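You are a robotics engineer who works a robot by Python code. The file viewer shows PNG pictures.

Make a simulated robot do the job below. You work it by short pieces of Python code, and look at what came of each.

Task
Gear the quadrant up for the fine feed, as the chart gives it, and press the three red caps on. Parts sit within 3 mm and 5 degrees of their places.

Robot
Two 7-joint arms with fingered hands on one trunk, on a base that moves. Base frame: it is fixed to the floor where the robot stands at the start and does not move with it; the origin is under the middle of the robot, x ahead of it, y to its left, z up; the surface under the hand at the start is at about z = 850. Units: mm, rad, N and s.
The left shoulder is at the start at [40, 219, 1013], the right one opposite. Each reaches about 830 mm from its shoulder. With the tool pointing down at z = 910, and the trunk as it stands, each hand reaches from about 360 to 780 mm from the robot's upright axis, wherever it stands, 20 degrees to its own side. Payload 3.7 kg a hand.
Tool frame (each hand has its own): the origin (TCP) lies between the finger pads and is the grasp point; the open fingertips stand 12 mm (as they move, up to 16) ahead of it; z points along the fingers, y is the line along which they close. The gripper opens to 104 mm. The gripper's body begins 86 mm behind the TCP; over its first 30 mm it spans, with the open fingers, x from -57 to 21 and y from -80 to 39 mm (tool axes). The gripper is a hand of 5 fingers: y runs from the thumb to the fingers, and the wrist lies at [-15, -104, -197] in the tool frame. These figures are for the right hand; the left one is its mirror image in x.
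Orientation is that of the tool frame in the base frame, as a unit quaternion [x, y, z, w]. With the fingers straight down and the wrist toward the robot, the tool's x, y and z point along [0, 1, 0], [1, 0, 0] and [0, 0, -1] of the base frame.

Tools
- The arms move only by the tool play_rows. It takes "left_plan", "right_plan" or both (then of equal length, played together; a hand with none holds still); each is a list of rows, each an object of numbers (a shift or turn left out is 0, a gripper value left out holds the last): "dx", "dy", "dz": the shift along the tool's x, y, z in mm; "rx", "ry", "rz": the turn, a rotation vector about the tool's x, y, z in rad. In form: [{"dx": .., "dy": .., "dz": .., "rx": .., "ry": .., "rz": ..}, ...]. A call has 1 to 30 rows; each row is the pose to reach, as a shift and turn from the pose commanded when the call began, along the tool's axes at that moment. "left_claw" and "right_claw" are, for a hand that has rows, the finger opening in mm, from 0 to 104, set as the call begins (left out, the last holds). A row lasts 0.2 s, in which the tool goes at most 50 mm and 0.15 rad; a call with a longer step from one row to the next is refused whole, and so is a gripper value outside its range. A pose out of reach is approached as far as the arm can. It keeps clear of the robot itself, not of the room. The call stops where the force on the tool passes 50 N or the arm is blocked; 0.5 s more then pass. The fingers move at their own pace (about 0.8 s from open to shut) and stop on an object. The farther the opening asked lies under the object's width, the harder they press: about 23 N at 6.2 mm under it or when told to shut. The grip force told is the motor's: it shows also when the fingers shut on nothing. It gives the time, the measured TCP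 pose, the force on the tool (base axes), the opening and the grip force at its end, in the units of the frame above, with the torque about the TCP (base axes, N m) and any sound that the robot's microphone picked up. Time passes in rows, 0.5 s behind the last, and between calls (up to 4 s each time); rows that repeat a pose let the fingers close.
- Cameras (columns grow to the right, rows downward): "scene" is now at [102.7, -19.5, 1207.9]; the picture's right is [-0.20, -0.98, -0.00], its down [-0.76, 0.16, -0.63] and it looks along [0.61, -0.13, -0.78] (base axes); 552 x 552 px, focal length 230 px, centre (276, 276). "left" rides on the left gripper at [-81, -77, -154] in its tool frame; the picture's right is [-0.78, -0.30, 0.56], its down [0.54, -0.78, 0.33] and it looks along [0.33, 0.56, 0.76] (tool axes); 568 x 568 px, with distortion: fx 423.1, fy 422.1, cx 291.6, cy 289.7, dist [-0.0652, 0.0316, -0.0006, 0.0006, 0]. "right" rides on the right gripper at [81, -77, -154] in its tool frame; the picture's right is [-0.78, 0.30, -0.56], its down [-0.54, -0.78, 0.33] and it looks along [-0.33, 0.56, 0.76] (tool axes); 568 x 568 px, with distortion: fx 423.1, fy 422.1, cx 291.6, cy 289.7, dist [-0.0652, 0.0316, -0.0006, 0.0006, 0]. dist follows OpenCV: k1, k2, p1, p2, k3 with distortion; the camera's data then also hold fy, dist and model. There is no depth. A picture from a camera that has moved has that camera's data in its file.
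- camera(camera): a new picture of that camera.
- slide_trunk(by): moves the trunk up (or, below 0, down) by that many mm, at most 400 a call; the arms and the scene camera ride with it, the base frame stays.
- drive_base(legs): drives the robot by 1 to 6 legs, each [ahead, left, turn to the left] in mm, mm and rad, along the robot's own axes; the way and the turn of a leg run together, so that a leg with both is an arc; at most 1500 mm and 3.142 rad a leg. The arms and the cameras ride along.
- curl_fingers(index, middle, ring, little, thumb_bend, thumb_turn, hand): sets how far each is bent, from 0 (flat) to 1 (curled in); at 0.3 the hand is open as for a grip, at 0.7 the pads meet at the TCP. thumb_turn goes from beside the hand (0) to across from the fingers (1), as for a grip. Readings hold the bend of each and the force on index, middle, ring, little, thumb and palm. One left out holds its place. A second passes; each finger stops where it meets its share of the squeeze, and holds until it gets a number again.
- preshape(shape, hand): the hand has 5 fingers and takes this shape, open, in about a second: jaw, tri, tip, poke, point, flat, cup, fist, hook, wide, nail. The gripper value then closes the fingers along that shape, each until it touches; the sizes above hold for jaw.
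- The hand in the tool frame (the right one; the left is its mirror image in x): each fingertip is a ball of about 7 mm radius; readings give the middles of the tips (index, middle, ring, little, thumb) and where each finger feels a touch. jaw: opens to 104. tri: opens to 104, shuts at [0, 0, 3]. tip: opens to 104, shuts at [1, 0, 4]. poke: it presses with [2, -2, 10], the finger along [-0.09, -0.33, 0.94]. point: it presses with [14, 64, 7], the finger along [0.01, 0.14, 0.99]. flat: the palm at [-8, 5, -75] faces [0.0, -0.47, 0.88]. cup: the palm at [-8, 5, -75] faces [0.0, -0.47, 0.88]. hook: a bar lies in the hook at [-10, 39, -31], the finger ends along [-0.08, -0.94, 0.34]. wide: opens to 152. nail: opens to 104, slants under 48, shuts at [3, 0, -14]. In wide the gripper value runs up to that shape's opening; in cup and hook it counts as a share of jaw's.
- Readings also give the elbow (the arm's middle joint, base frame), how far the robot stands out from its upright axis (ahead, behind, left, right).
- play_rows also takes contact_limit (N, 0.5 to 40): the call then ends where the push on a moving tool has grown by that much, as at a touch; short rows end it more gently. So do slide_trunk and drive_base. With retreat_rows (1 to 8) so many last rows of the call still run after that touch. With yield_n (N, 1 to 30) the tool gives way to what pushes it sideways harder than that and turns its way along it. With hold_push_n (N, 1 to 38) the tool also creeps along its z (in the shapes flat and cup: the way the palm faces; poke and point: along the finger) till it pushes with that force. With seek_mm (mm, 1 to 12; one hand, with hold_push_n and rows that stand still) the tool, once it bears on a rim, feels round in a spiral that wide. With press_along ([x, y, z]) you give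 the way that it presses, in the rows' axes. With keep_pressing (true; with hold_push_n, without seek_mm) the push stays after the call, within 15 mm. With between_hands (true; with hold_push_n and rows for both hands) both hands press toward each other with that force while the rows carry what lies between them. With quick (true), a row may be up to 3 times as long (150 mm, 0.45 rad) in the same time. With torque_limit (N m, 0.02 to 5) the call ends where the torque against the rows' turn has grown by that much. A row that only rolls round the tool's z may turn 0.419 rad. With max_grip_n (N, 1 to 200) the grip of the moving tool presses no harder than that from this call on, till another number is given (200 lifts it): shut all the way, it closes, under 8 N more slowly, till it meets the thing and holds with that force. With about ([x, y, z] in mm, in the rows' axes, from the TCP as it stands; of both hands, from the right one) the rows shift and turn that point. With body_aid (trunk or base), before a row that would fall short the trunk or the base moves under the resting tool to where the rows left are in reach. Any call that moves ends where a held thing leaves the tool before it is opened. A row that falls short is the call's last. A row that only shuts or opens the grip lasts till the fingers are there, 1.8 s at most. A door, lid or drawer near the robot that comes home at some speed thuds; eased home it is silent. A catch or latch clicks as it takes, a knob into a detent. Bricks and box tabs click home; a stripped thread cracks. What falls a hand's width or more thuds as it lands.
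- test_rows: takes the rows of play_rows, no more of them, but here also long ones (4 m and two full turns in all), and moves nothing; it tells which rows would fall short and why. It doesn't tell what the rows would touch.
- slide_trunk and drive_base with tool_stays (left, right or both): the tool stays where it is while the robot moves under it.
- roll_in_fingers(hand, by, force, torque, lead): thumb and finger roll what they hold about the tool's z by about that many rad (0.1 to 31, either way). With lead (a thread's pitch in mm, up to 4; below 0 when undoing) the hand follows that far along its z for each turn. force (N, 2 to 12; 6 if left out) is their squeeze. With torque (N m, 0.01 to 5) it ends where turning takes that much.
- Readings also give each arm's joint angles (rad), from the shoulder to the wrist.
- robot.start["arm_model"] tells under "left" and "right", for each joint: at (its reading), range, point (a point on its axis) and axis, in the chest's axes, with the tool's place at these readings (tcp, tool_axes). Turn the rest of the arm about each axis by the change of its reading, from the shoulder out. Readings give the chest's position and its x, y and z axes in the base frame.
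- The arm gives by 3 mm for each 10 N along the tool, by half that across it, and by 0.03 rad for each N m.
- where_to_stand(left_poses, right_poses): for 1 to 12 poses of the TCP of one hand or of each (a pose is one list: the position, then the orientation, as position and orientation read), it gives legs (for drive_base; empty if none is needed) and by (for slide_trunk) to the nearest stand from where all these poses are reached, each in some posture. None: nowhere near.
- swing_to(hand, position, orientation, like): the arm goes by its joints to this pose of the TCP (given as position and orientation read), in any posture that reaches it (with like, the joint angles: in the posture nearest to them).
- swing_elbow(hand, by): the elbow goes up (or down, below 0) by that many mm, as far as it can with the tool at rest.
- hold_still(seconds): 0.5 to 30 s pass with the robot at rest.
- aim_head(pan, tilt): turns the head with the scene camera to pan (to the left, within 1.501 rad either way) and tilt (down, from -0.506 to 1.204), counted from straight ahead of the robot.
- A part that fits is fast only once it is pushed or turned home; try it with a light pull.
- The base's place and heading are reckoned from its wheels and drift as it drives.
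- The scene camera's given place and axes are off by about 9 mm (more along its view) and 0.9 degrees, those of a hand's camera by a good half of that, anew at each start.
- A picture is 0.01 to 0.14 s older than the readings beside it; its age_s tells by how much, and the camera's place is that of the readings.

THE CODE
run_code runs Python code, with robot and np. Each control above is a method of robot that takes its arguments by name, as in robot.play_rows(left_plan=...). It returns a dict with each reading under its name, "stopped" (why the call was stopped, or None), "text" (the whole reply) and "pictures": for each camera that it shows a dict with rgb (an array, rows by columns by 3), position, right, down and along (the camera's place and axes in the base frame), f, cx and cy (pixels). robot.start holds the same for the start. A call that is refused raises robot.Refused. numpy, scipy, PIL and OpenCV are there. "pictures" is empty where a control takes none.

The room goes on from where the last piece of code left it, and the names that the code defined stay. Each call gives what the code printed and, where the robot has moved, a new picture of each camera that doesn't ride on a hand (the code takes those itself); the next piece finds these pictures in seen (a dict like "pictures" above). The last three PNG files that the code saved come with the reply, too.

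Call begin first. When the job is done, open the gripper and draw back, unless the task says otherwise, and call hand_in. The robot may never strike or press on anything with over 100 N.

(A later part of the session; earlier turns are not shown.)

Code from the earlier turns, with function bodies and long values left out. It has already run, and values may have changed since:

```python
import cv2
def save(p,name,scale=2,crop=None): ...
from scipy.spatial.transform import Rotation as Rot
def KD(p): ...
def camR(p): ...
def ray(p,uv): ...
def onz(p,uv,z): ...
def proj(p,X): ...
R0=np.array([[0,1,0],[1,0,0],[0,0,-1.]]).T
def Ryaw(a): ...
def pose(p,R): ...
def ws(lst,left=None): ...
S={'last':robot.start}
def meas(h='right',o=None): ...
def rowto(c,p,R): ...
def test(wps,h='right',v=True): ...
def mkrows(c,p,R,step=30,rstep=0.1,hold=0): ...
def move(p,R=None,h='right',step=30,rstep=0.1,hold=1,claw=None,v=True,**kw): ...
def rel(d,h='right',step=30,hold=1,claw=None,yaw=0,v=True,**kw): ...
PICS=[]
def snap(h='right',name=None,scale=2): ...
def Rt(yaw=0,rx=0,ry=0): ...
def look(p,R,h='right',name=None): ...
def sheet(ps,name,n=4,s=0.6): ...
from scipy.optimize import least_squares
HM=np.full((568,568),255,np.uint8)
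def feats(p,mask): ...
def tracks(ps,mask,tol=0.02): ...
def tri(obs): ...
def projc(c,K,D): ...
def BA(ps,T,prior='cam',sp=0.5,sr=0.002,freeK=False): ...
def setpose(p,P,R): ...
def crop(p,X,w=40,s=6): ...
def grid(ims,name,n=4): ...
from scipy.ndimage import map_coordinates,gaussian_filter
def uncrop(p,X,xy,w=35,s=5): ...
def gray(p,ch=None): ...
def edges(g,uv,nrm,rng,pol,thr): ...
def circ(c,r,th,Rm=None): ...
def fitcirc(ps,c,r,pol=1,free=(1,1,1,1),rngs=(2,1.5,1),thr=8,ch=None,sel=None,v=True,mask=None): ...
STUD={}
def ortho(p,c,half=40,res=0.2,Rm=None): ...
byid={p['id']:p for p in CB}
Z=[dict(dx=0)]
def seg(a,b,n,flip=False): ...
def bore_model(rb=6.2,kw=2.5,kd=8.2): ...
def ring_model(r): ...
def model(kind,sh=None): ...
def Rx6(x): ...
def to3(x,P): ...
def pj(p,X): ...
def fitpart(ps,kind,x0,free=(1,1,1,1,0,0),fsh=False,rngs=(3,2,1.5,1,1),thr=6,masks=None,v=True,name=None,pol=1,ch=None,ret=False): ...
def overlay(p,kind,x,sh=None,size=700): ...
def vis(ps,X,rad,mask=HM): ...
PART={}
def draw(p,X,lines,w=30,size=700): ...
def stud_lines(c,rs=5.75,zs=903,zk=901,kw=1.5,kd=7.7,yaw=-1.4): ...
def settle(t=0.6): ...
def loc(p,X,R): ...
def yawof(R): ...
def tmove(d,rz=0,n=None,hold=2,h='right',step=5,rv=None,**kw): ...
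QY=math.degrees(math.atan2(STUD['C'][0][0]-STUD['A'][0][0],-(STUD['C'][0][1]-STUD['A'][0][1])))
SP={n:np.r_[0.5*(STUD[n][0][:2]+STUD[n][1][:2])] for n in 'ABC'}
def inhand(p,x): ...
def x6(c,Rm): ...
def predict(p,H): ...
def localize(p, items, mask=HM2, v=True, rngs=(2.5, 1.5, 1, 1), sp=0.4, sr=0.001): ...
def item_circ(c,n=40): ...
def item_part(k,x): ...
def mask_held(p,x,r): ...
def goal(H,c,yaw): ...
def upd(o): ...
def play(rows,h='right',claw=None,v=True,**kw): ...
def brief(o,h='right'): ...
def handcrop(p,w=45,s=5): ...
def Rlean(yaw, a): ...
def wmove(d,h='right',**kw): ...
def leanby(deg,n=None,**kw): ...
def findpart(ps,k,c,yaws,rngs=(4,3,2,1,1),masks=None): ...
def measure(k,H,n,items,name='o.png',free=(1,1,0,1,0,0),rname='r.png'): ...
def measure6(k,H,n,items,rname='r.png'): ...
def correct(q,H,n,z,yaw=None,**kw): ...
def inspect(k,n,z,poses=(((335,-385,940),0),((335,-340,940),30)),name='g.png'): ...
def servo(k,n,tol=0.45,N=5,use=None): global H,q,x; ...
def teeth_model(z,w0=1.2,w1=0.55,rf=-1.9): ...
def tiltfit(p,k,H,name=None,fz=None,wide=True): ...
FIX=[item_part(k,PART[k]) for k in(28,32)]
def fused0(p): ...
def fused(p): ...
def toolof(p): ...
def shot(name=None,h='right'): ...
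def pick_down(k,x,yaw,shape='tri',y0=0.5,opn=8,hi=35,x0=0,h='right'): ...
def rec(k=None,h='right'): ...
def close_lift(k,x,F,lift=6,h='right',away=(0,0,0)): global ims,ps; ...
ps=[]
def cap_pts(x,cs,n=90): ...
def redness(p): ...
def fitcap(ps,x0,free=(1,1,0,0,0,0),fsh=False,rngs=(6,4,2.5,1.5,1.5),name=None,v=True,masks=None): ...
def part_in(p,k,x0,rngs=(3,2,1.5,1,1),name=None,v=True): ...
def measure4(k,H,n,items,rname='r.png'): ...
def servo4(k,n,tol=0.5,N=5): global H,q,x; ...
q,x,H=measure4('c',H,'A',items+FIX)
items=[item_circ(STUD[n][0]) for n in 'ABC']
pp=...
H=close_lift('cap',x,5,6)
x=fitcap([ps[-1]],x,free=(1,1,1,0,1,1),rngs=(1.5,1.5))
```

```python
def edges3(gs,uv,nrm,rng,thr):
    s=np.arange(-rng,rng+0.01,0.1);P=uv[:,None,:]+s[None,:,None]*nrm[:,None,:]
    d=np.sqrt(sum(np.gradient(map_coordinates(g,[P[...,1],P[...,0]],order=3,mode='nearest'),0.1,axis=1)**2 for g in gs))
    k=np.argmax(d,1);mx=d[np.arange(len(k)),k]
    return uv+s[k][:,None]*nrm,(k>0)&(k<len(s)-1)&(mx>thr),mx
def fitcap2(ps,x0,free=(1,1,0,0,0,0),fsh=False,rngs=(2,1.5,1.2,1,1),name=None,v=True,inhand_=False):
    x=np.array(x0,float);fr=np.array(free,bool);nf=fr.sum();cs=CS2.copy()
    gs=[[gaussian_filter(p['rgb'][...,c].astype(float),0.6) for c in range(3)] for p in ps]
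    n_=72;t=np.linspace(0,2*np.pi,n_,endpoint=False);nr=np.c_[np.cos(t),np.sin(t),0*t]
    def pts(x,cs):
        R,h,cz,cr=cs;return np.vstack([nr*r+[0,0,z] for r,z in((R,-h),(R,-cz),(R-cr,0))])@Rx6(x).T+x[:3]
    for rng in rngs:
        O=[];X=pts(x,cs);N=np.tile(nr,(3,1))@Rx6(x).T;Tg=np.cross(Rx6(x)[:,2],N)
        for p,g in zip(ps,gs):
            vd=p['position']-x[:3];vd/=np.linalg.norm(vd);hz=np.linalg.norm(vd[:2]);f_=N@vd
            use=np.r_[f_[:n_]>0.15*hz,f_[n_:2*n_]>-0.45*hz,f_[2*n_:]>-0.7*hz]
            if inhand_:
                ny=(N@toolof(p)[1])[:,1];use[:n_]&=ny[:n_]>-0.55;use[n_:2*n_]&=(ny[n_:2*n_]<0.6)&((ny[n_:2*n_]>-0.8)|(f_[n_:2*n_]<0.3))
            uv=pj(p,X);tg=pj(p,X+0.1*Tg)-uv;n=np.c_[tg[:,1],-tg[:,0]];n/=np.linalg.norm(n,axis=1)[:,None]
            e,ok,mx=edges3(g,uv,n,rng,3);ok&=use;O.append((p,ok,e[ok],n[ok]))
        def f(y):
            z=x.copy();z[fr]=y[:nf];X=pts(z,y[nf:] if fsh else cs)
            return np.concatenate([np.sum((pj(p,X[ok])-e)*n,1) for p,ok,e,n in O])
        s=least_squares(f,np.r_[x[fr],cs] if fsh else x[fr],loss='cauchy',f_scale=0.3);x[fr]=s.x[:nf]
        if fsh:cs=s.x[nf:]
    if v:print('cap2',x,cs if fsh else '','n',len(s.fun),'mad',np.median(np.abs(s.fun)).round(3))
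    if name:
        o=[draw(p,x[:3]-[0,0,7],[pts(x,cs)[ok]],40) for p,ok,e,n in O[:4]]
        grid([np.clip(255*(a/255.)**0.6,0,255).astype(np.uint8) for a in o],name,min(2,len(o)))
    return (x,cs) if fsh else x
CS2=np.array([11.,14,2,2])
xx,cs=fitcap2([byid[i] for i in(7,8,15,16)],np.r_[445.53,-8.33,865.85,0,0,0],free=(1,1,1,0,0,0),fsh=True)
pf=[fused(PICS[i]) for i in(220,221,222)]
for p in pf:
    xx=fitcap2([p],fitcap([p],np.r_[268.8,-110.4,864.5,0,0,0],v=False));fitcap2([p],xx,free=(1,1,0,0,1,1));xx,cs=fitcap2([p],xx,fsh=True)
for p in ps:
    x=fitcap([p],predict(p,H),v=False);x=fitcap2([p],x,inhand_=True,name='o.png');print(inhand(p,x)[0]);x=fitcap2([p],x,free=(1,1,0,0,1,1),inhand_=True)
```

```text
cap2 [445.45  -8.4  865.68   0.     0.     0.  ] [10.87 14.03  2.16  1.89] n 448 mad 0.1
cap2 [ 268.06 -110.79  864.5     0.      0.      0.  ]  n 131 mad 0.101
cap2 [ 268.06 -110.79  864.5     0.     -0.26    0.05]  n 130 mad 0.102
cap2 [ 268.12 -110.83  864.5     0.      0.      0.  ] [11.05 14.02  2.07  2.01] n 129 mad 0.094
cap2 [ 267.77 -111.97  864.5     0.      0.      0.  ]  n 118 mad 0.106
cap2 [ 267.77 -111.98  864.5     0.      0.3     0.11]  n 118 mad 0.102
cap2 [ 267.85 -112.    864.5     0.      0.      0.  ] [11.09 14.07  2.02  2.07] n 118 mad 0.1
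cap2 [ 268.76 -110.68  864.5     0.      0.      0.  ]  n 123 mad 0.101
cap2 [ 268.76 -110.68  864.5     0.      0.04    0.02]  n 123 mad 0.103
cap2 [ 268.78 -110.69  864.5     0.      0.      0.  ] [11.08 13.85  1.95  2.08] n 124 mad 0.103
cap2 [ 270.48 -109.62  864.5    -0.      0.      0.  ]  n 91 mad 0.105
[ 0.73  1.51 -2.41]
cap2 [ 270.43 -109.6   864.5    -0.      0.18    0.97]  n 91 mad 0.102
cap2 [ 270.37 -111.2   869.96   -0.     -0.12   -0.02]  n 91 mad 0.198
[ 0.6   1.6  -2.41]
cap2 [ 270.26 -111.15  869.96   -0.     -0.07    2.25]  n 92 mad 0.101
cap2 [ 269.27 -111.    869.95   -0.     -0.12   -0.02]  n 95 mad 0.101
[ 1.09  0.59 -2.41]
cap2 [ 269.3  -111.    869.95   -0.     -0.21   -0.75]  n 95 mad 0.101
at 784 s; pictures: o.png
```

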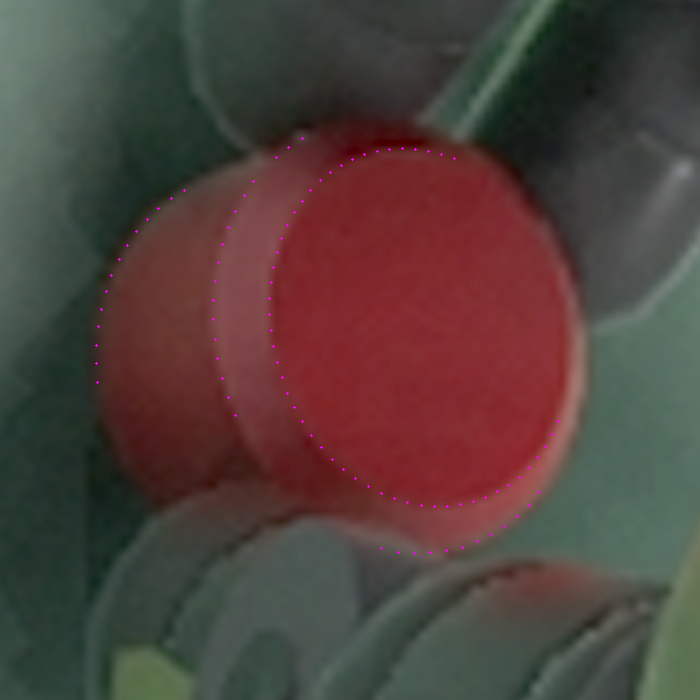

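```python
def capin(p,H,name='o.png'):
    x=fitcap([p],predict(p,H),v=False,rngs=(4,2.5,1.5));x=fitcap2([p],x,inhand_=True,v=False)
    x=fitcap2([p],x,free=(1,1,0,0,1,1),inhand_=True,v=False,name=name,rngs=(1.5,1,1));return x,inhand(p,x)
def measurecap(H,n,items,rname='r.png'):
    p=shot(rname);xp=predict(p,H)
    q=localize(p,items,mask_held(p,xp,11))
    x,HH=capin(q,H);bot=x[:3]-14*Rx6(x)[:,2]
    print('top',x[:2]-SP[n],'bottom',bot[:2]-SP[n],'ztop',x[2].round(2),'tilt',x[4:],'in hand',HH[0],S['last']['right_finger forces'],S['last'].get('right_mean force'));return q,x,HH
def capgoal(q,x,n,z,gain=1.0,**kw):
    # turn the cap level about its bottom centre and put that on the stud's axis
    t,R=toolof(q);bot=x[:3]-14*Rx6(x)[:,2];Q=Rot.from_rotvec(-np.radians([x[4],x[5],0])).as_matrix()
    if np.hypot(x[4],x[5])<0.7:Q=np.eye(3)
    tb=np.r_[bot[:2]+gain*(SP[n]-bot[:2]),z-14];tg=tb+Q@(t-bot)
    return tmove(R.T@(tg-t),rv=Rot.from_matrix(R.T@Q@R).as_rotvec(),v=False,**kw)
def capservo(n,z,tol=0.35,N=7):
    global q,x,H
    for i in range(N):
        bot=x[:3]-14*Rx6(x)[:,2];e=np.linalg.norm(bot[:2]-SP[n])
        if e<tol and np.hypot(x[4],x[5])<1.2 and abs(x[2]-z)<1.2: break
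        capgoal(q,x,n,z,0.7 if e<1.5 else 1);q,x,H=measurecap(H,n,items+FIX)
x,H=capin(ps[-1],H)
move((285,-185,870),Ryaw(8),step=12,v=False,hold=0)
move((295,-205,932),Ryaw(5),step=14,v=False,hold=0)
move(np.r_[SP['A'],931]-Ryaw(5)@np.r_[H[0][:2],0],Ryaw(5),step=14,v=False)
items=[item_circ(STUD[n][0]) for n in 'BC']+[item_part(20,PART['A20']),item_part(40,PART['B40']),item_part(36,PART['C36'])]
q,x,H=measurecap(H,'A',items+FIX)
capservo('A',931.5)
```

```text
pic 226 right [ 218.3 -205.1 1086.3]
loc [ 0.2  -0.14 -0.5  -0.13 -0.38 -0.09] n [51, 62, 100, 145] mad 0.1
top [ 1.9 -0.4] bottom [ 2.18 -0.27] ztop 933.54 tilt [ 0.53 -1.13] in hand [ 0.57  1.04 -2.41] [2.3, 2.1, 0.0, 0.0, 4.4, 0.0] [0.05, -0.09, -0.08]
pic 227 right [ 220.  -203.5 1085.3]
loc [-0.24 -0.31 -0.08  0.05 -0.32 -0.17] n [47, 56, 85, 145] mad 0.101
top [-0.34 -0.12] bottom [-0.42 -0.04] ztop 931.9 tilt [0.3  0.32] in hand [ 0.58  1.   -2.41] [2.3, 2.1, 0.0, 0.0, 4.5, 0.0] [0.15, -0.06, 0.36]
pic 228 right [ 220.2 -204.2 1084.1]
loc [-0.36 -0.26  0.38 -0.21 -0.34 -0.25] n [46, 56, 85, 148] mad 0.1
top [-0.28 -0.19] bottom [-0.3  -0.13] ztop 931.16 tilt [0.25 0.06] in hand [ 0.58  1.03 -2.41] [2.3, 2.1, 0.0, 0.0, 4.5, 0.1] [-0.21, 0.48, 0.05]
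at 792 s; pictures: scene, r.png, o.png
```

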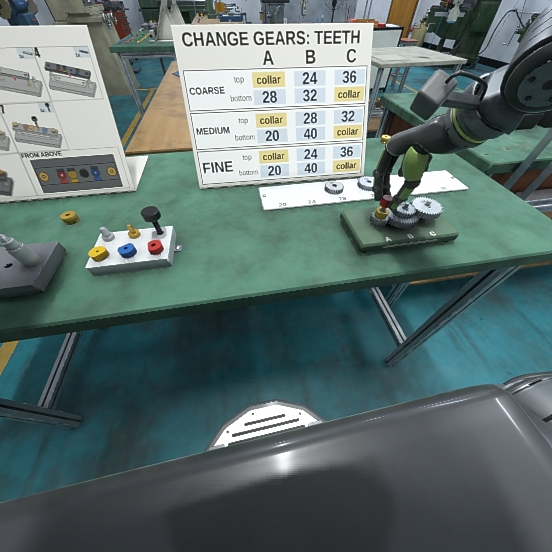

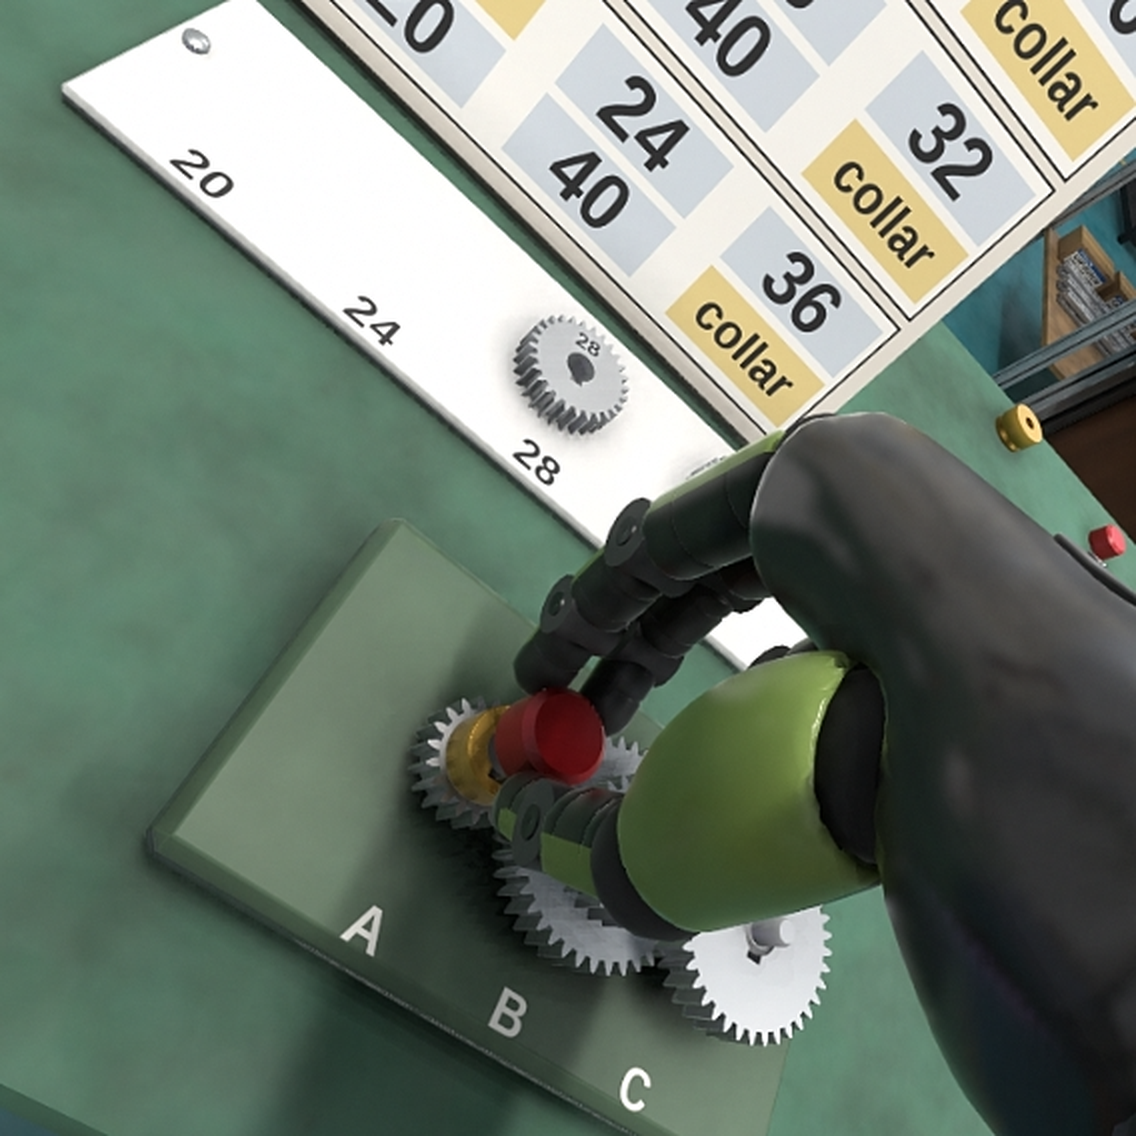

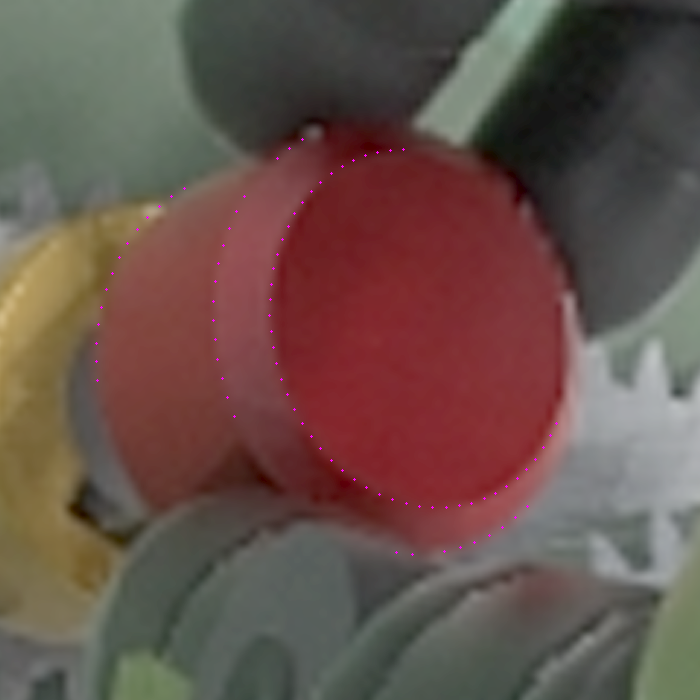

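```python
o=wmove((0.2,0.1,-13),step=0.6,hold=1,contact_limit=2)
q,x,H=measurecap(H,'A',items+FIX)
```

```text
t=797.5 p=[302.3, -278.9, 917.1] F=[0.2, -0.4, -0.2] T=[0.0, -0.02, 0.02] gap=15.9 grip=2.8 ff=[2.4, 2.1, 0.0, 0.0, 3.8, 0.0]
   right_touch: [[6.7, 9.6, 4.7], [-5.3, 9.8, 3.3], None, None, [0.8, -9.0, 3.0]]
   stopped in row 23 (right hand): the force on the tool changed by as much as was asked; the commanded pose now lies on the row's line, as far along as the tool got
pic 229 right [ 219.9 -203.  1072.6]
loc [ 0.07 -0.7  -0.09 -0.19 -0.11 -0.07] n [29, 49, 102, 144] mad 0.1
top [ 0.38 -0.05] bottom [ 0.17 -0.01] ztop 919.54 tilt [0.17 0.85] in hand [ 0.64  0.96 -2.41] [2.3, 1.8, 0.0, 0.0, 3.8, 0.1] [-0.17, -0.79, 0.02]
at 798 s; pictures: scene, r.png, o.png
```

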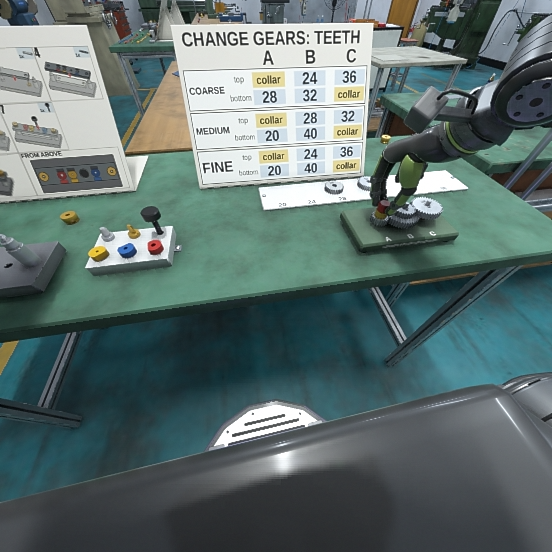

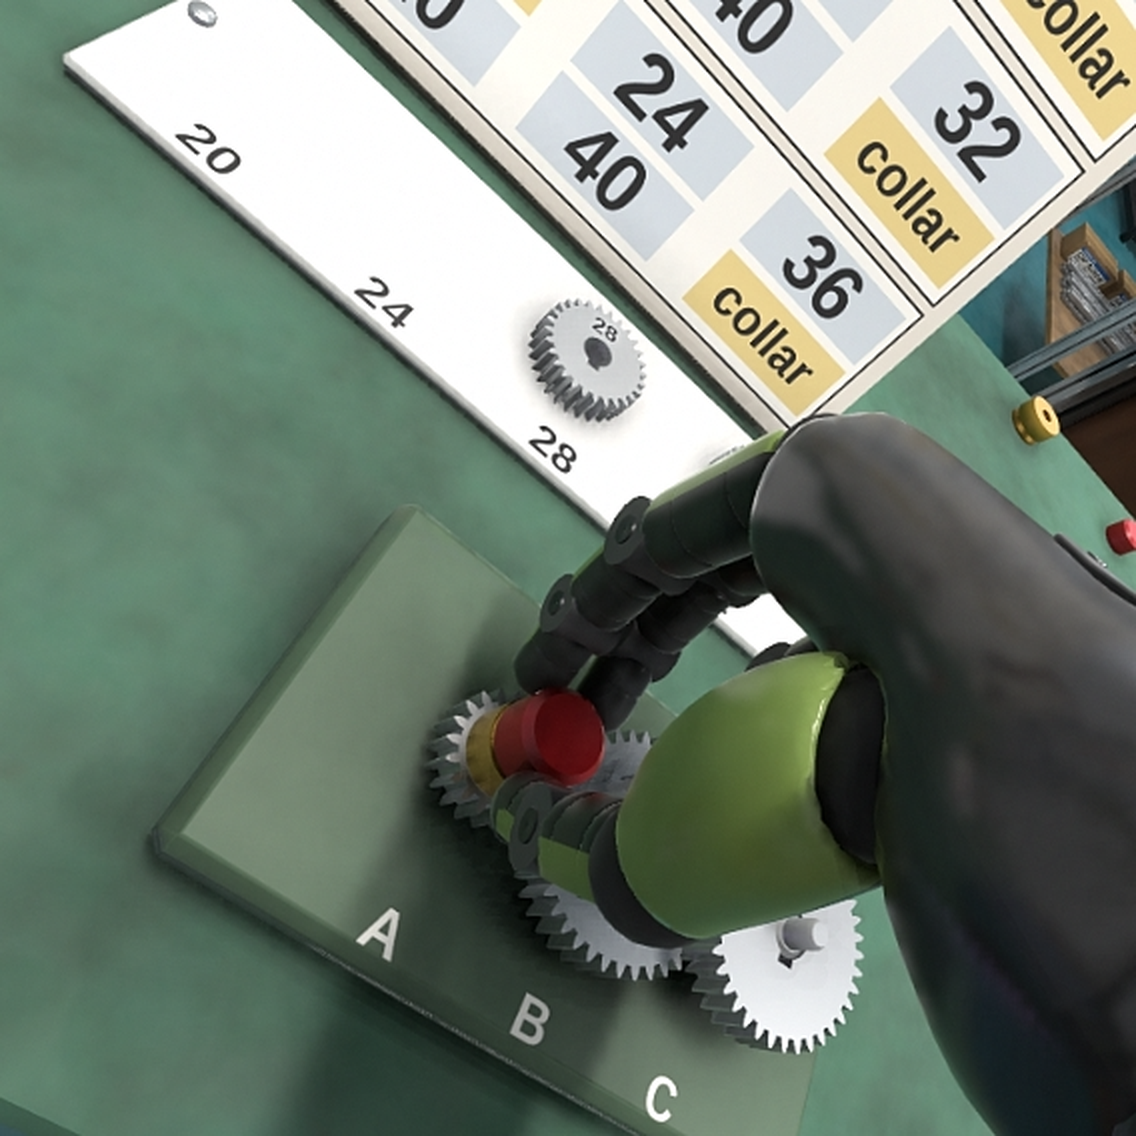

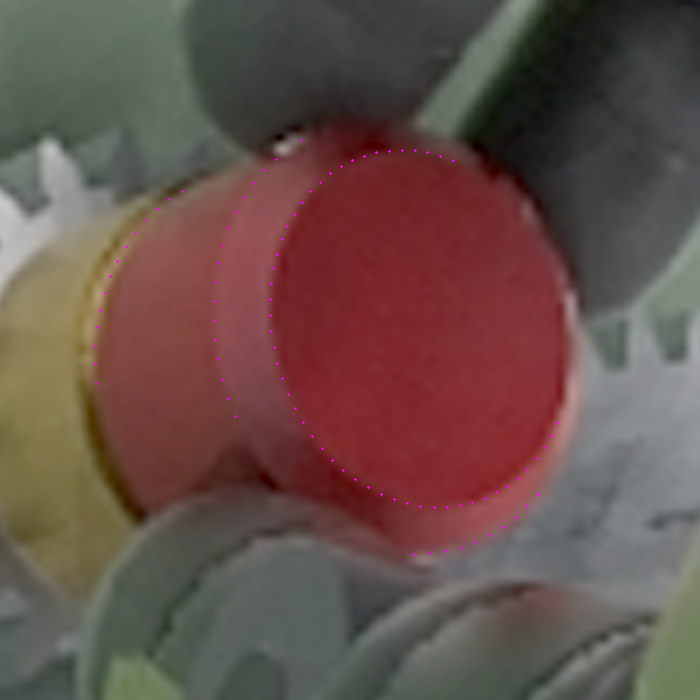

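```python
o=play(Z*4,claw=36,v=False)
wmove((0,0,45),step=10,v=False)
items=[item_circ(STUD[n][0]) for n in 'BC']+[item_part(20,PART['A20']),item_part(40,PART['B40']),item_part(36,PART['C36'])]
def capcheck(n,poses,name='g.png'):
    pp=[localize(fused(look(p,Ryaw(a))),items+FIX,HM,v=False) for p,a in poses]
    x=fitcap(pp,np.r_[SP[n],919.5,0,0,0],free=(1,1,1,0,0,0),rngs=(2.5,1.5),v=False);x=fitcap2(pp,x,free=(1,1,1,0,1,1),name=name);print(n,'off',x[:2]-SP[n],'ztop',x[2]);return x
capcheck('A',(((310,-320,960),0),((310,-270,960),50)))
o=upd(robot.preshape(shape='poke',hand='right'));print(o['right_fingertips'])
PK=np.array([2,-2,10.])
R=Ryaw(5);move(np.r_[SP['A'],930]-R@PK,R,v=False)
p=shot('r.png');q=localize(p,items+FIX);t,R=toolof(q);print(t+R@np.array(S['last']['right_fingertips'][0]),t+R@PK,S['last']['right_fingertips'])
```

```text
pic 230 right [ 232.7 -238.2 1113. ]
pic 231 right [ 198.  -276.9 1116.2]
cap2 [ 302.35 -278.12  920.43    0.     -0.68   -0.94]  n 251 mad 0.104
A off [-0.17  0.2 ] ztop 920.4275435437642
[[1.5, 3.4, 3.8], [-8.7, -4.0, -45.5], [-25.4, -7.2, -48.5], [-37.7, -8.8, -56.4], [11.3, 0.4, -37.5]]
pic 232 right [ 221.4 -203.9 1094.4]
loc [-0.84 -0.44  0.27  0.04 -0.11  0.12] n [67, 63, 65, 144] mad 0.1
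[ 302.31 -277.52  937.32] [ 302.13 -277.96  930.42] [[2.4, -1.8, 3.1], [-8.6, -4.6, -47.4], [-25.2, -8.2, -54.7], [-36.7, -9.7, -62.3], [6.1, -3.1, -40.9]]
at 811 s; pictures: scene, g.png, r.png
```

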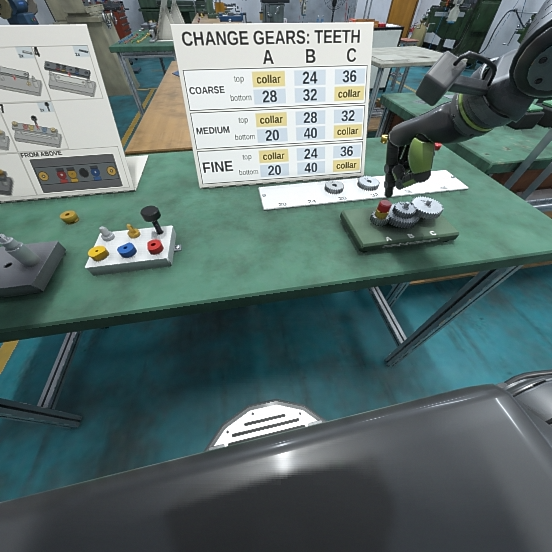

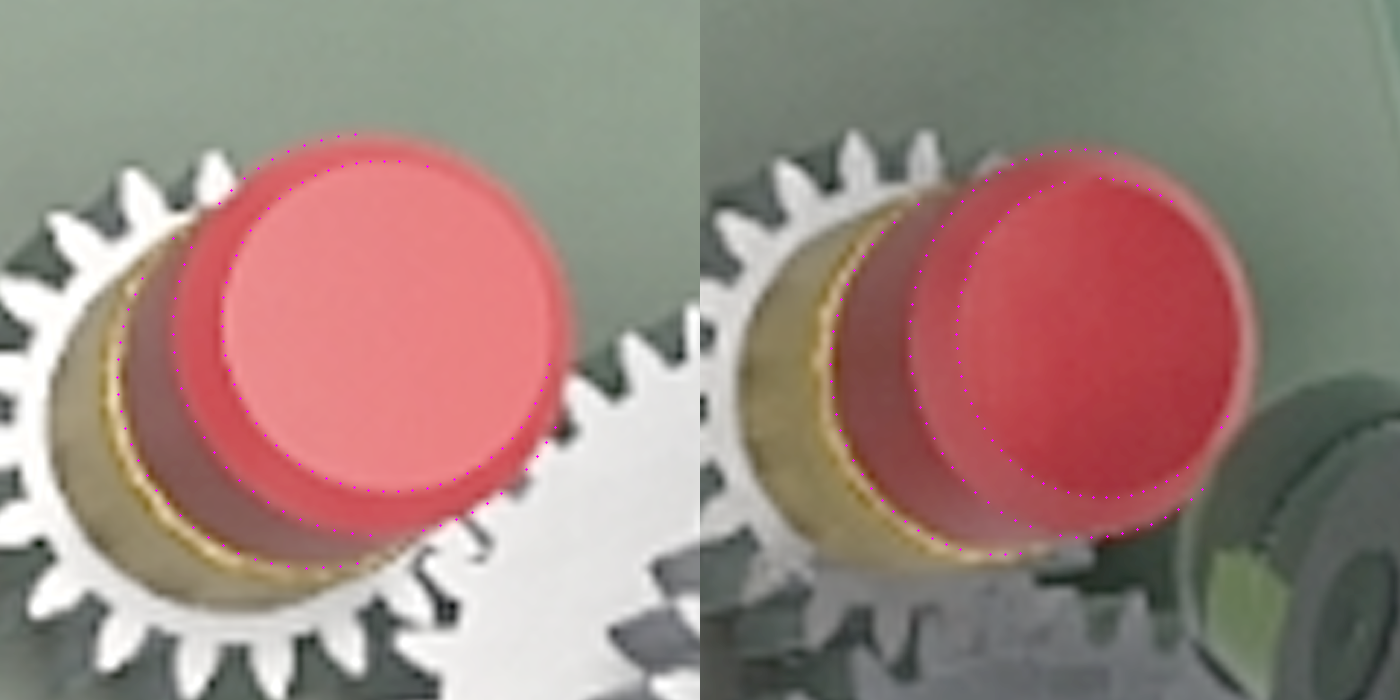

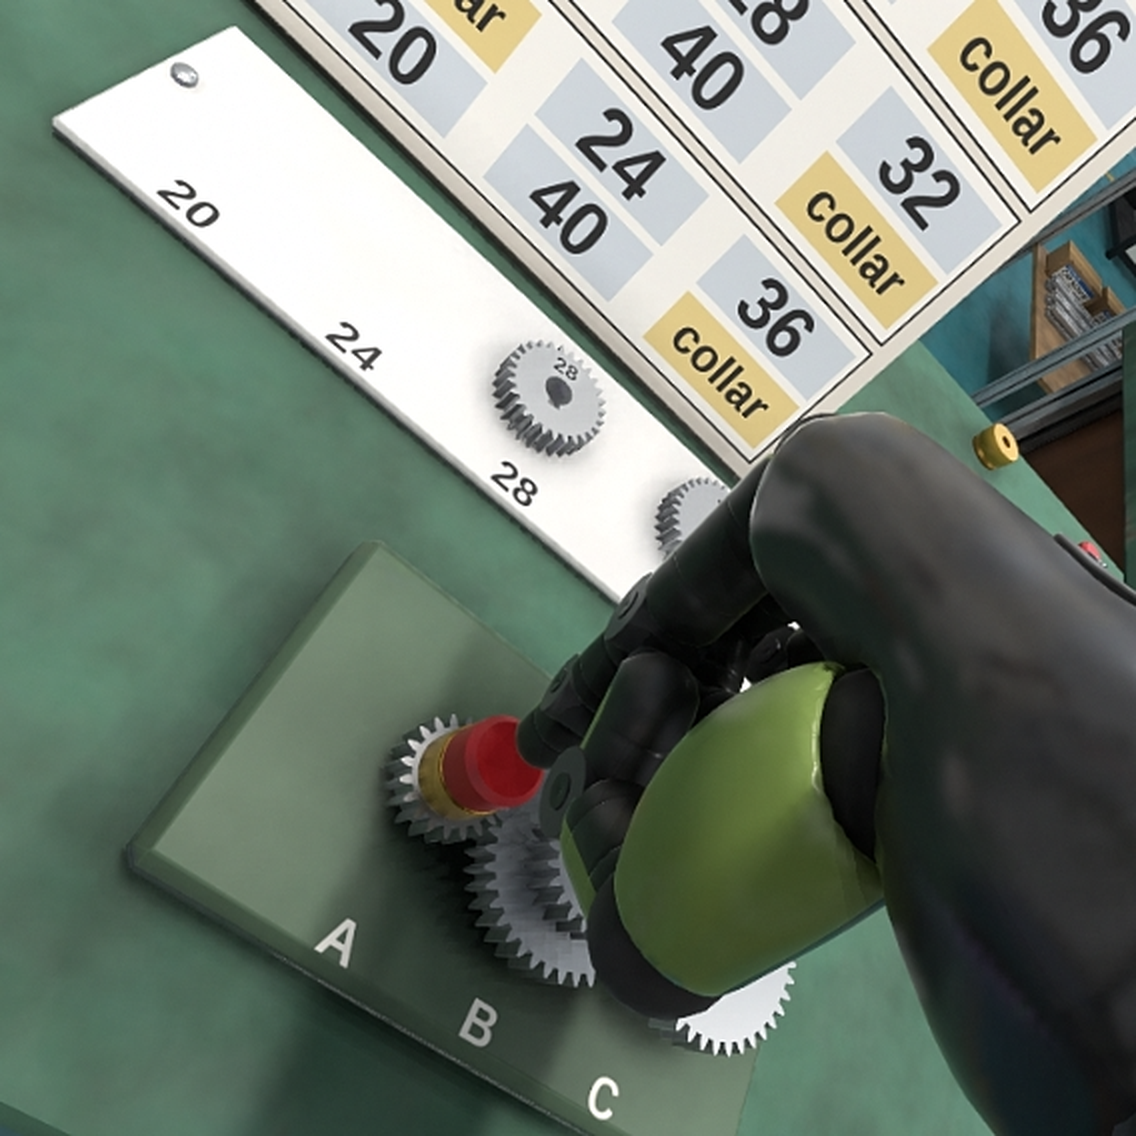

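```python
o=wmove((0.4,-0.4,-13),step=1,hold=0,contact_limit=2)
for F in (8,15):
    o=play(Z*10,hold_push_n=F,press_along=[0,0,1]);print(o['right_fingertips'][0])
    print([l for l in o['text'].split('\n') if l.split(':')[0] not in robot.start.keys()])
p=shot('r.png')
```

```text
t=813.9 p=[305.9, -280.7, 932.0] F=[-0.4, -0.6, 2.1] T=[-0.03, -0.01, 0.01] gap=0.1 grip=0.0 ff=[1.4, 0.0, 0.0, 0.0, 0.0, 0.1]
   right_touch: [[5.2, 5.0, 11.5], None, None, None, None]
   stopped in row 14 (right hand): the force on the tool changed by as much as was asked; the commanded pose now lies on the row's line, as far along as the tool got
t=816.2 p=[306.5, -279.3, 930.1] F=[0.53, -0.39, 7.06] T=[0.03, -0.08, 0.01] gap=0.1 grip=0.0 ff=[7.8, 0.0, 0.0, 0.1, 0.0, 0.0]
   right_touch: [[5.4, 2.9, 10.1], None, None, None, None]
[1.8, -1.0, 2.8]
['left_mean force: [-0.03, 0.17, -0.03]', 'right_mean force: [0.53, -0.39, 7.06]', 'right_touch: [[5.4, 2.9, 10.1], -, -, -, -]', "right joints allow a turn about the tool's z of: [2.094, -2.967]"]
t=818.6 p=[306.1, -279.0, 929.7] F=[0.86, -0.83, 14.08] T=[0.09, -0.04, -0.02] gap=0.1 grip=0.0 ff=[14.0, 0.0, 0.0, 0.0, 0.1, 0.0]
   right_touch: [[4.4, 4.0, 10.3], None, None, None, None]
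   heard: snap
[1.8, -1.0, 2.8]
['left_mean force: [-0.03, 0.05, 0.0]', 'right_mean force: [0.86, -0.83, 14.08]', 'right_touch: [[4.4, 4.0, 10.3], -, -, -, -]', "right joints allow a turn about the tool's z of: [2.094, -2.967]", 'heard: snap']
pic 233 right [ 218.8 -205.2 1083.1]
at 819 s; pictures: scene, r.png
```

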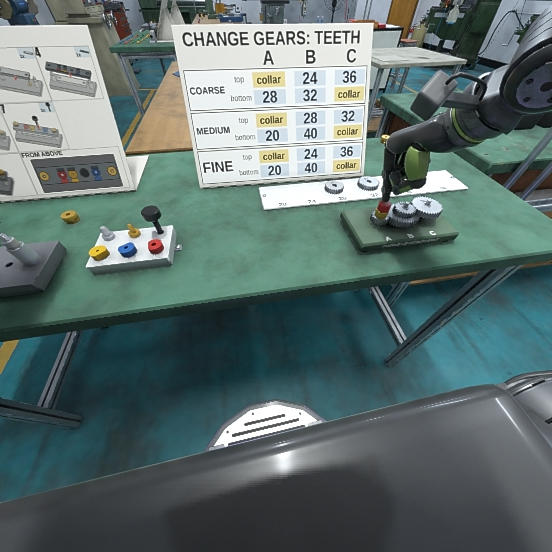

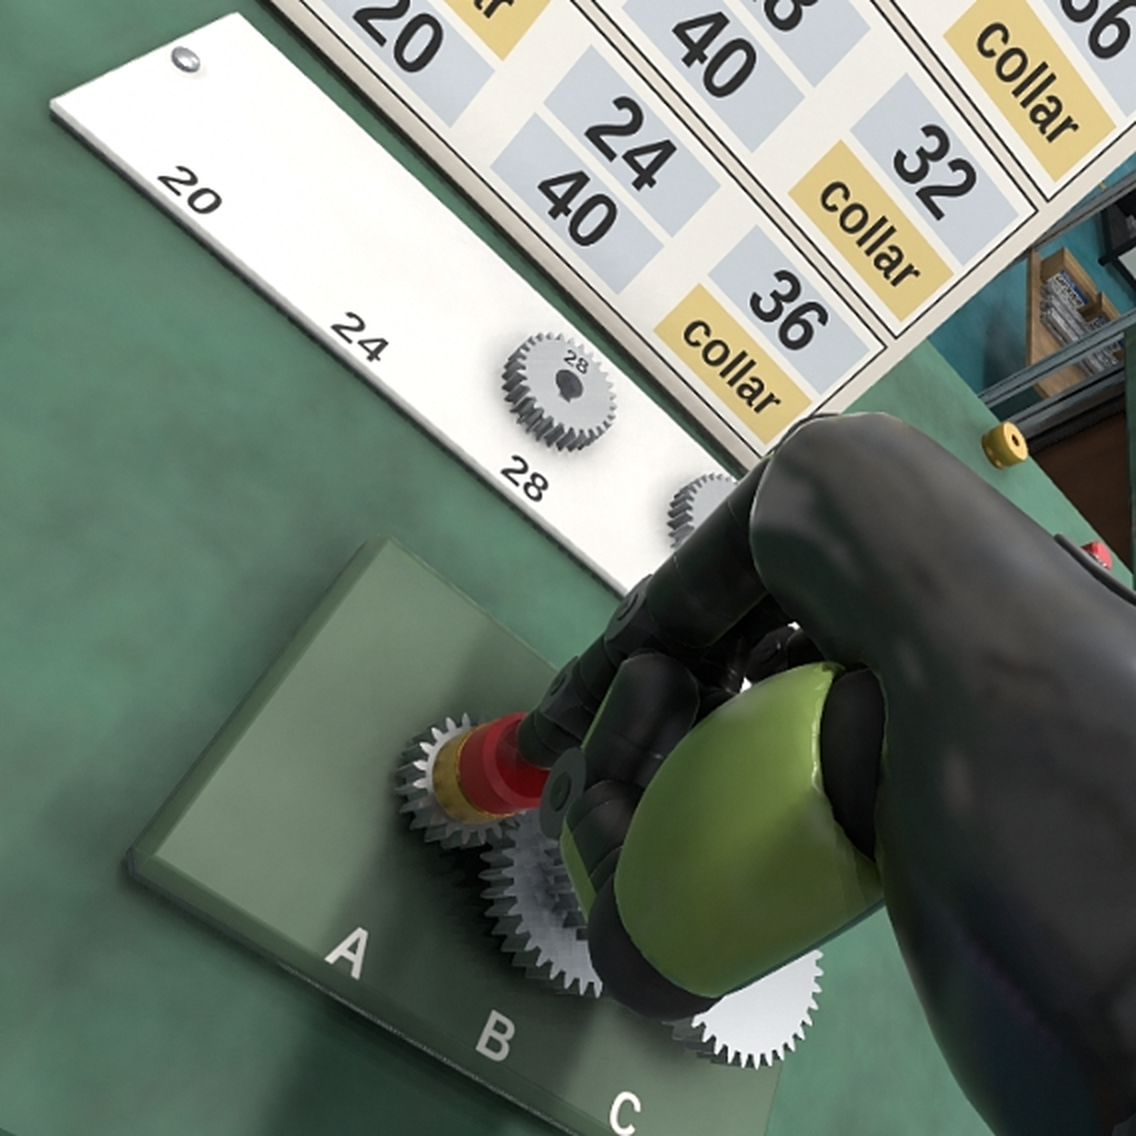

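```python
wmove((0,0,30),step=8,v=False)
def pulltest(n,yaw=5):
    upd(robot.preshape(shape='tri',hand='right'))
    move(np.r_[SP[n],950],Ryaw(yaw),claw=33,v=False)
    o=move(np.r_[SP[n],920.5],Ryaw(yaw),step=4,contact_limit=3,v=False)
    p=shot();x=fitcap([p],np.r_[SP[n],919.6,0,0,0],v=False);x=fitcap2([p],x,v=False);d=inhand(p,x)[0];print('in tool',d)
    tmove((d[0]-0.5,d[1]-0.7,d[2]+1.0),v=False)
    o=play(Z*9,claw=0,max_grip_n=6)
    o=wmove((0,0,2.4),step=0.3,hold=0,contact_limit=2.2)
    o=settle(0.6);brief(o)
    wmove((0,0,-0.3),v=False)
    play(Z*4,claw=36,v=False);wmove((0,0,35),step=10,v=False)
pulltest('A')
PART['capA']=capcheck('A',(((310,-320,960),0),((310,-270,960),50)))
```

```text
pic 234 right [ 219.5 -201.2 1075.9]
in tool [-1.66  0.63  1.76]
t=828.9 p=[304.0, -279.8, 917.4] F=[1.22, 0.25, 0.29] T=[-0.03, -0.04, 0.0] gap=14.7 grip=6.1 ff=[4.4, 2.6, 0.0, 0.0, 5.4, 0.0]
   right_touch: [[7.1, 9.2, 4.5], [-4.6, 8.6, 3.7], None, None, [1.4, -11.0, 2.7]]
t=831.1 p=[303.1, -279.5, 917.3] F=[0.4, -0.2, 0.3] T=[0.02, -0.02, 0.02] gap=14.0 grip=5.9 ff=[3.6, 2.0, 0.0, 0.1, 5.7, 0.0]
   right_touch: [[7.0, 8.6, 3.5], [-5.0, 9.3, 4.1], None, None, [1.4, -11.2, 2.6]]
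   stopped in row 9 (right hand): the force on the tool changed by as much as was asked; the commanded pose now lies on the row's line, as far along as the tool got
t=831.7 p=[303.1, -279.5, 917.3] F=[-0.72, 0.21, 0.29] T=[0.01, 0.02, -0.02] gap=14.0 grip=6.1 ff=[3.6, 2.0, 0.1, 0.0, 5.6, 0.0]
   right_touch: [[6.5, 8.7, 3.8], [-5.0, 9.5, 4.7], None, None, [1.4, -10.3, 2.9]]
pic 235 right [ 231.8 -239.7 1115. ]
pic 236 right [ 198.2 -273.9 1112.7]
cap2 [ 302.41 -278.32  920.6     0.     -0.02   -0.7 ]  n 246 mad 0.101
A off [-0.11 -0.  ] ztop 920.5981376459646
at 840 s; pictures: scene, g.png
```

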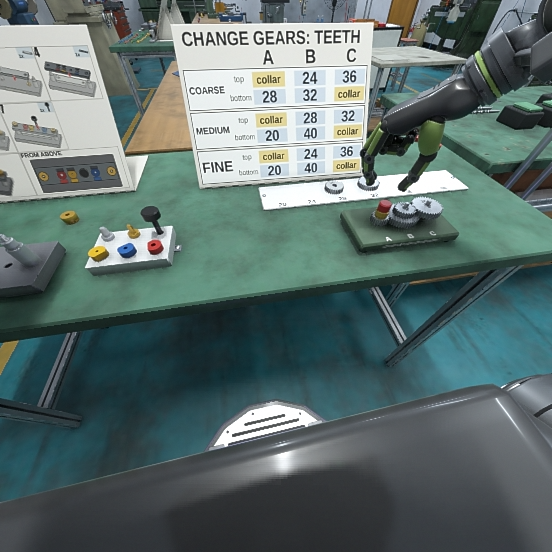

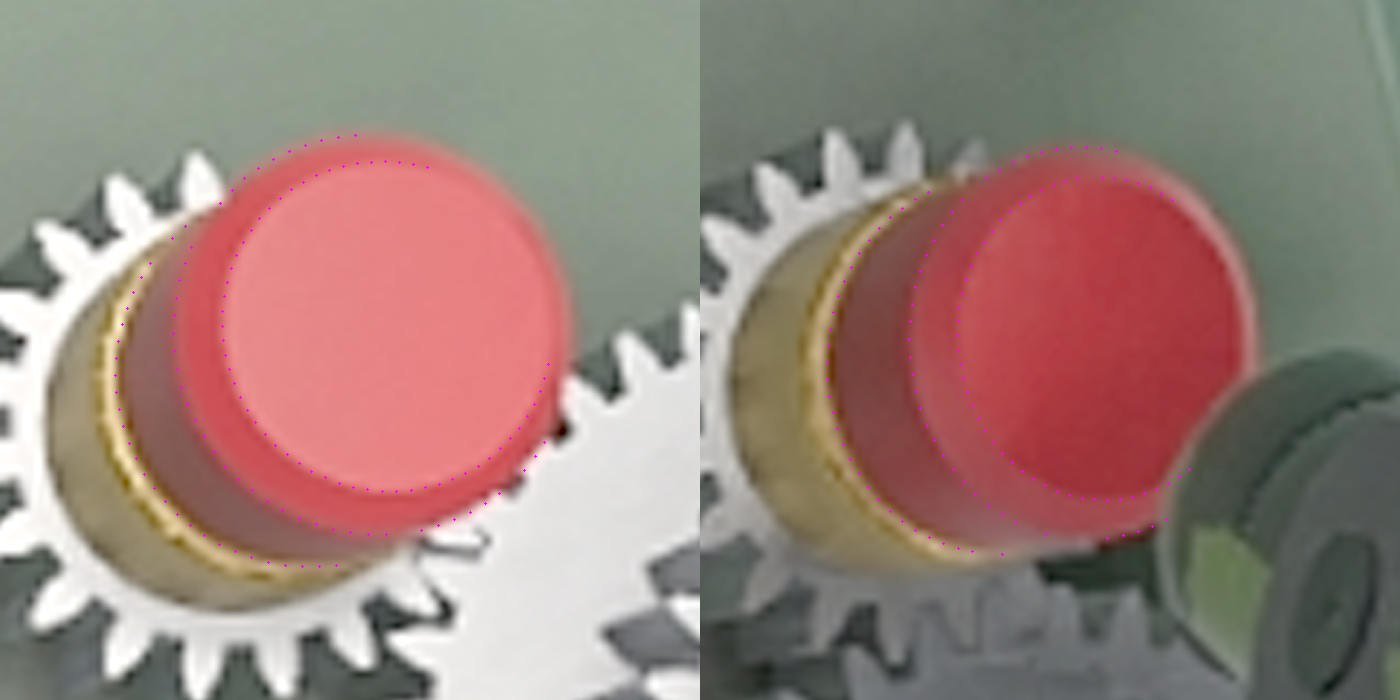

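```python
pa=fused(PICS[166]);pb=fused(PICS[28]);pc=fused(PICS[5])
c2=tri([(pa,(511,186.5)),(pb,(424,62)),(pc,np.array([903-680,60])/0.6)]);c3=tri([(pa,(523,236)),(pb,(433,116)),(pc,np.array([916-680,90])/0.6)]);print(c2,c3)
move((280,-380,1040),R0,v=False)
ims=[];sc=[]
for pan,tilt in((-1.0,0.9),(-1.5,0.9),(-0.5,1.1),(-1.4,0.3)):
    upd(robot.aim_head(pan=pan,tilt=tilt));p=robot.camera(camera='scene')['pictures']['scene'];sc.append(p);ims.append(cv2.resize(p['rgb'],(700,700),interpolation=cv2.INTER_CUBIC))
grid(ims,'g.png',2)
upd(robot.aim_head(pan=-0.4,tilt=0.85));print(S['last']['stands out'])
```

```text
[ 696.84 -623.73  857.55] [ 628.97 -647.39  857.45]
[444.0, 439.0, 569.0, 586.0]
at 851 s; pictures: scene, g.png
```

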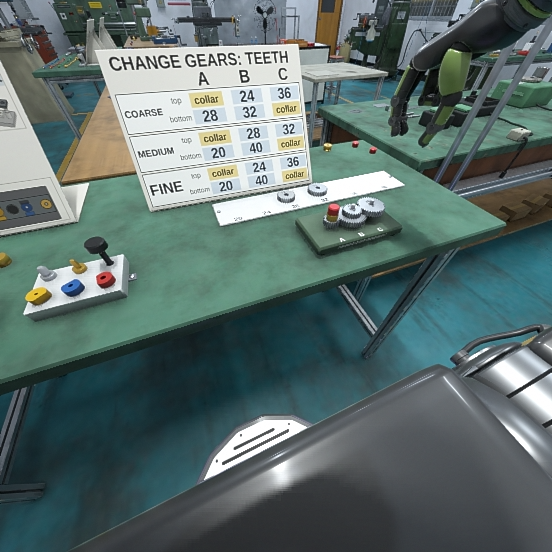

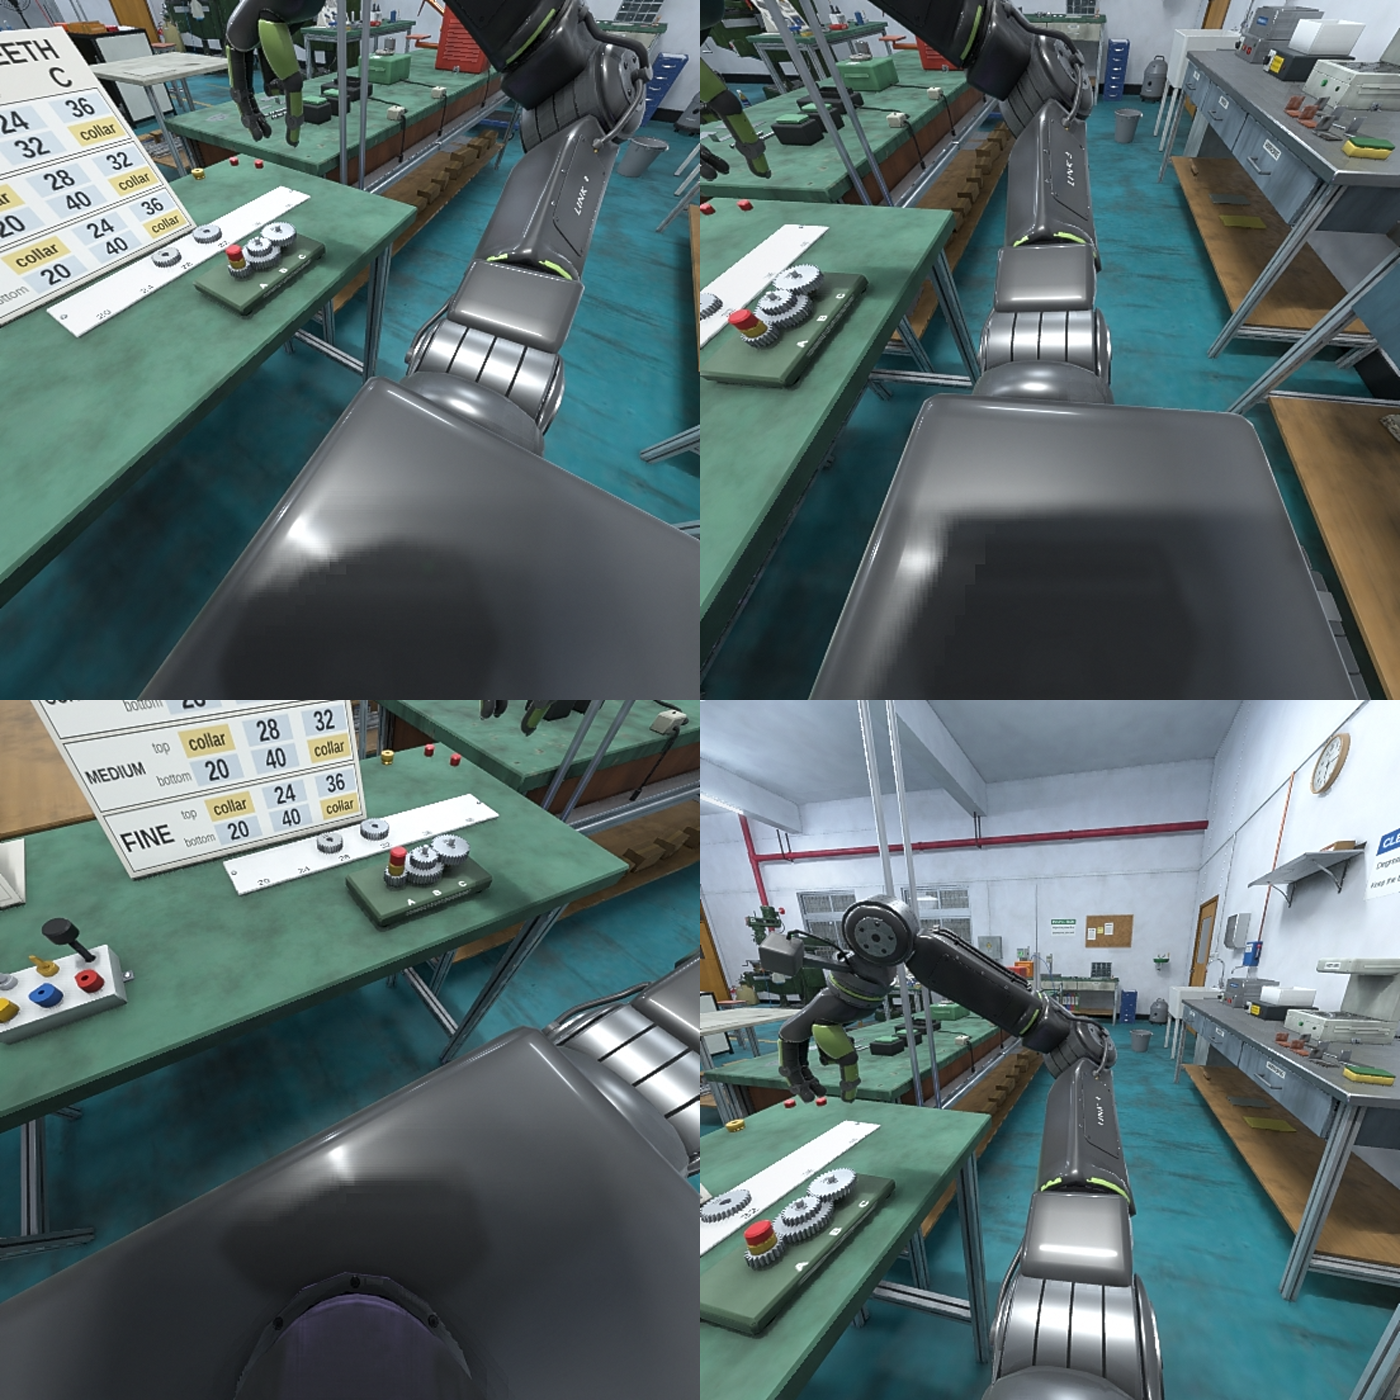

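```python
k=552/700
print('bench feet',onz(sc[1],np.array([(512,357),(535,412)])*k,0))
print('table foot',onz(sc[1],np.array([(285,385),(170,378)])*k,60),onz(sc[2],np.array([(443,358)])*k,0))
for uvs in([(345,180),(342,20)],[(362,185),(372,20)]):
    print('pole',[onz(sc[0],np.array(uvs[0])*k,z) for z in(600,700,800)])
print('pole tri',tri([(fused(PICS[72]),(290,520)),(sc[0],np.array((345,150))*k)]))
caps=[(696.8,-623.7),(629,-647.4)]
for yaw in(-45,-30,-15,0):
    print(yaw);ws([pose((c[0],c[1],z),Ryaw(yaw)) for c in caps for z in(860,900)])
```

```text
bench feet [[ -809.62 -1004.81     0.  ]
 [ -828.05  -709.17     0.  ]]
table foot [[ 255.59 -729.75   60.  ]
 [ 771.42 -728.72   60.  ]] [ 260.94 -642.11    0.  ]
pole [array([  741.67, -1238.85,   600.  ]), array([  600.64, -1026.91,   700.  ]), array([ 459.6 , -814.97,  800.  ])]
pole [array([  651.09, -1235.83,   600.  ]), array([  526.48, -1024.43,   700.  ]), array([ 401.87, -813.04,  800.  ])]
pole tri [  638.39 -1063.34   772.84]
-45
legs: [[300.0, -75.0, 0.0]]
by: 200.0
-30
legs: [[225.0, -150.0, 0.0]]
by: 200.0
-15
legs: [[300.0, -75.0, 0.0]]
by: 200.0
0
legs: [[225.0, -225.0, 0.0]]
by: 200.0
at 851 s; pictures: scene
```

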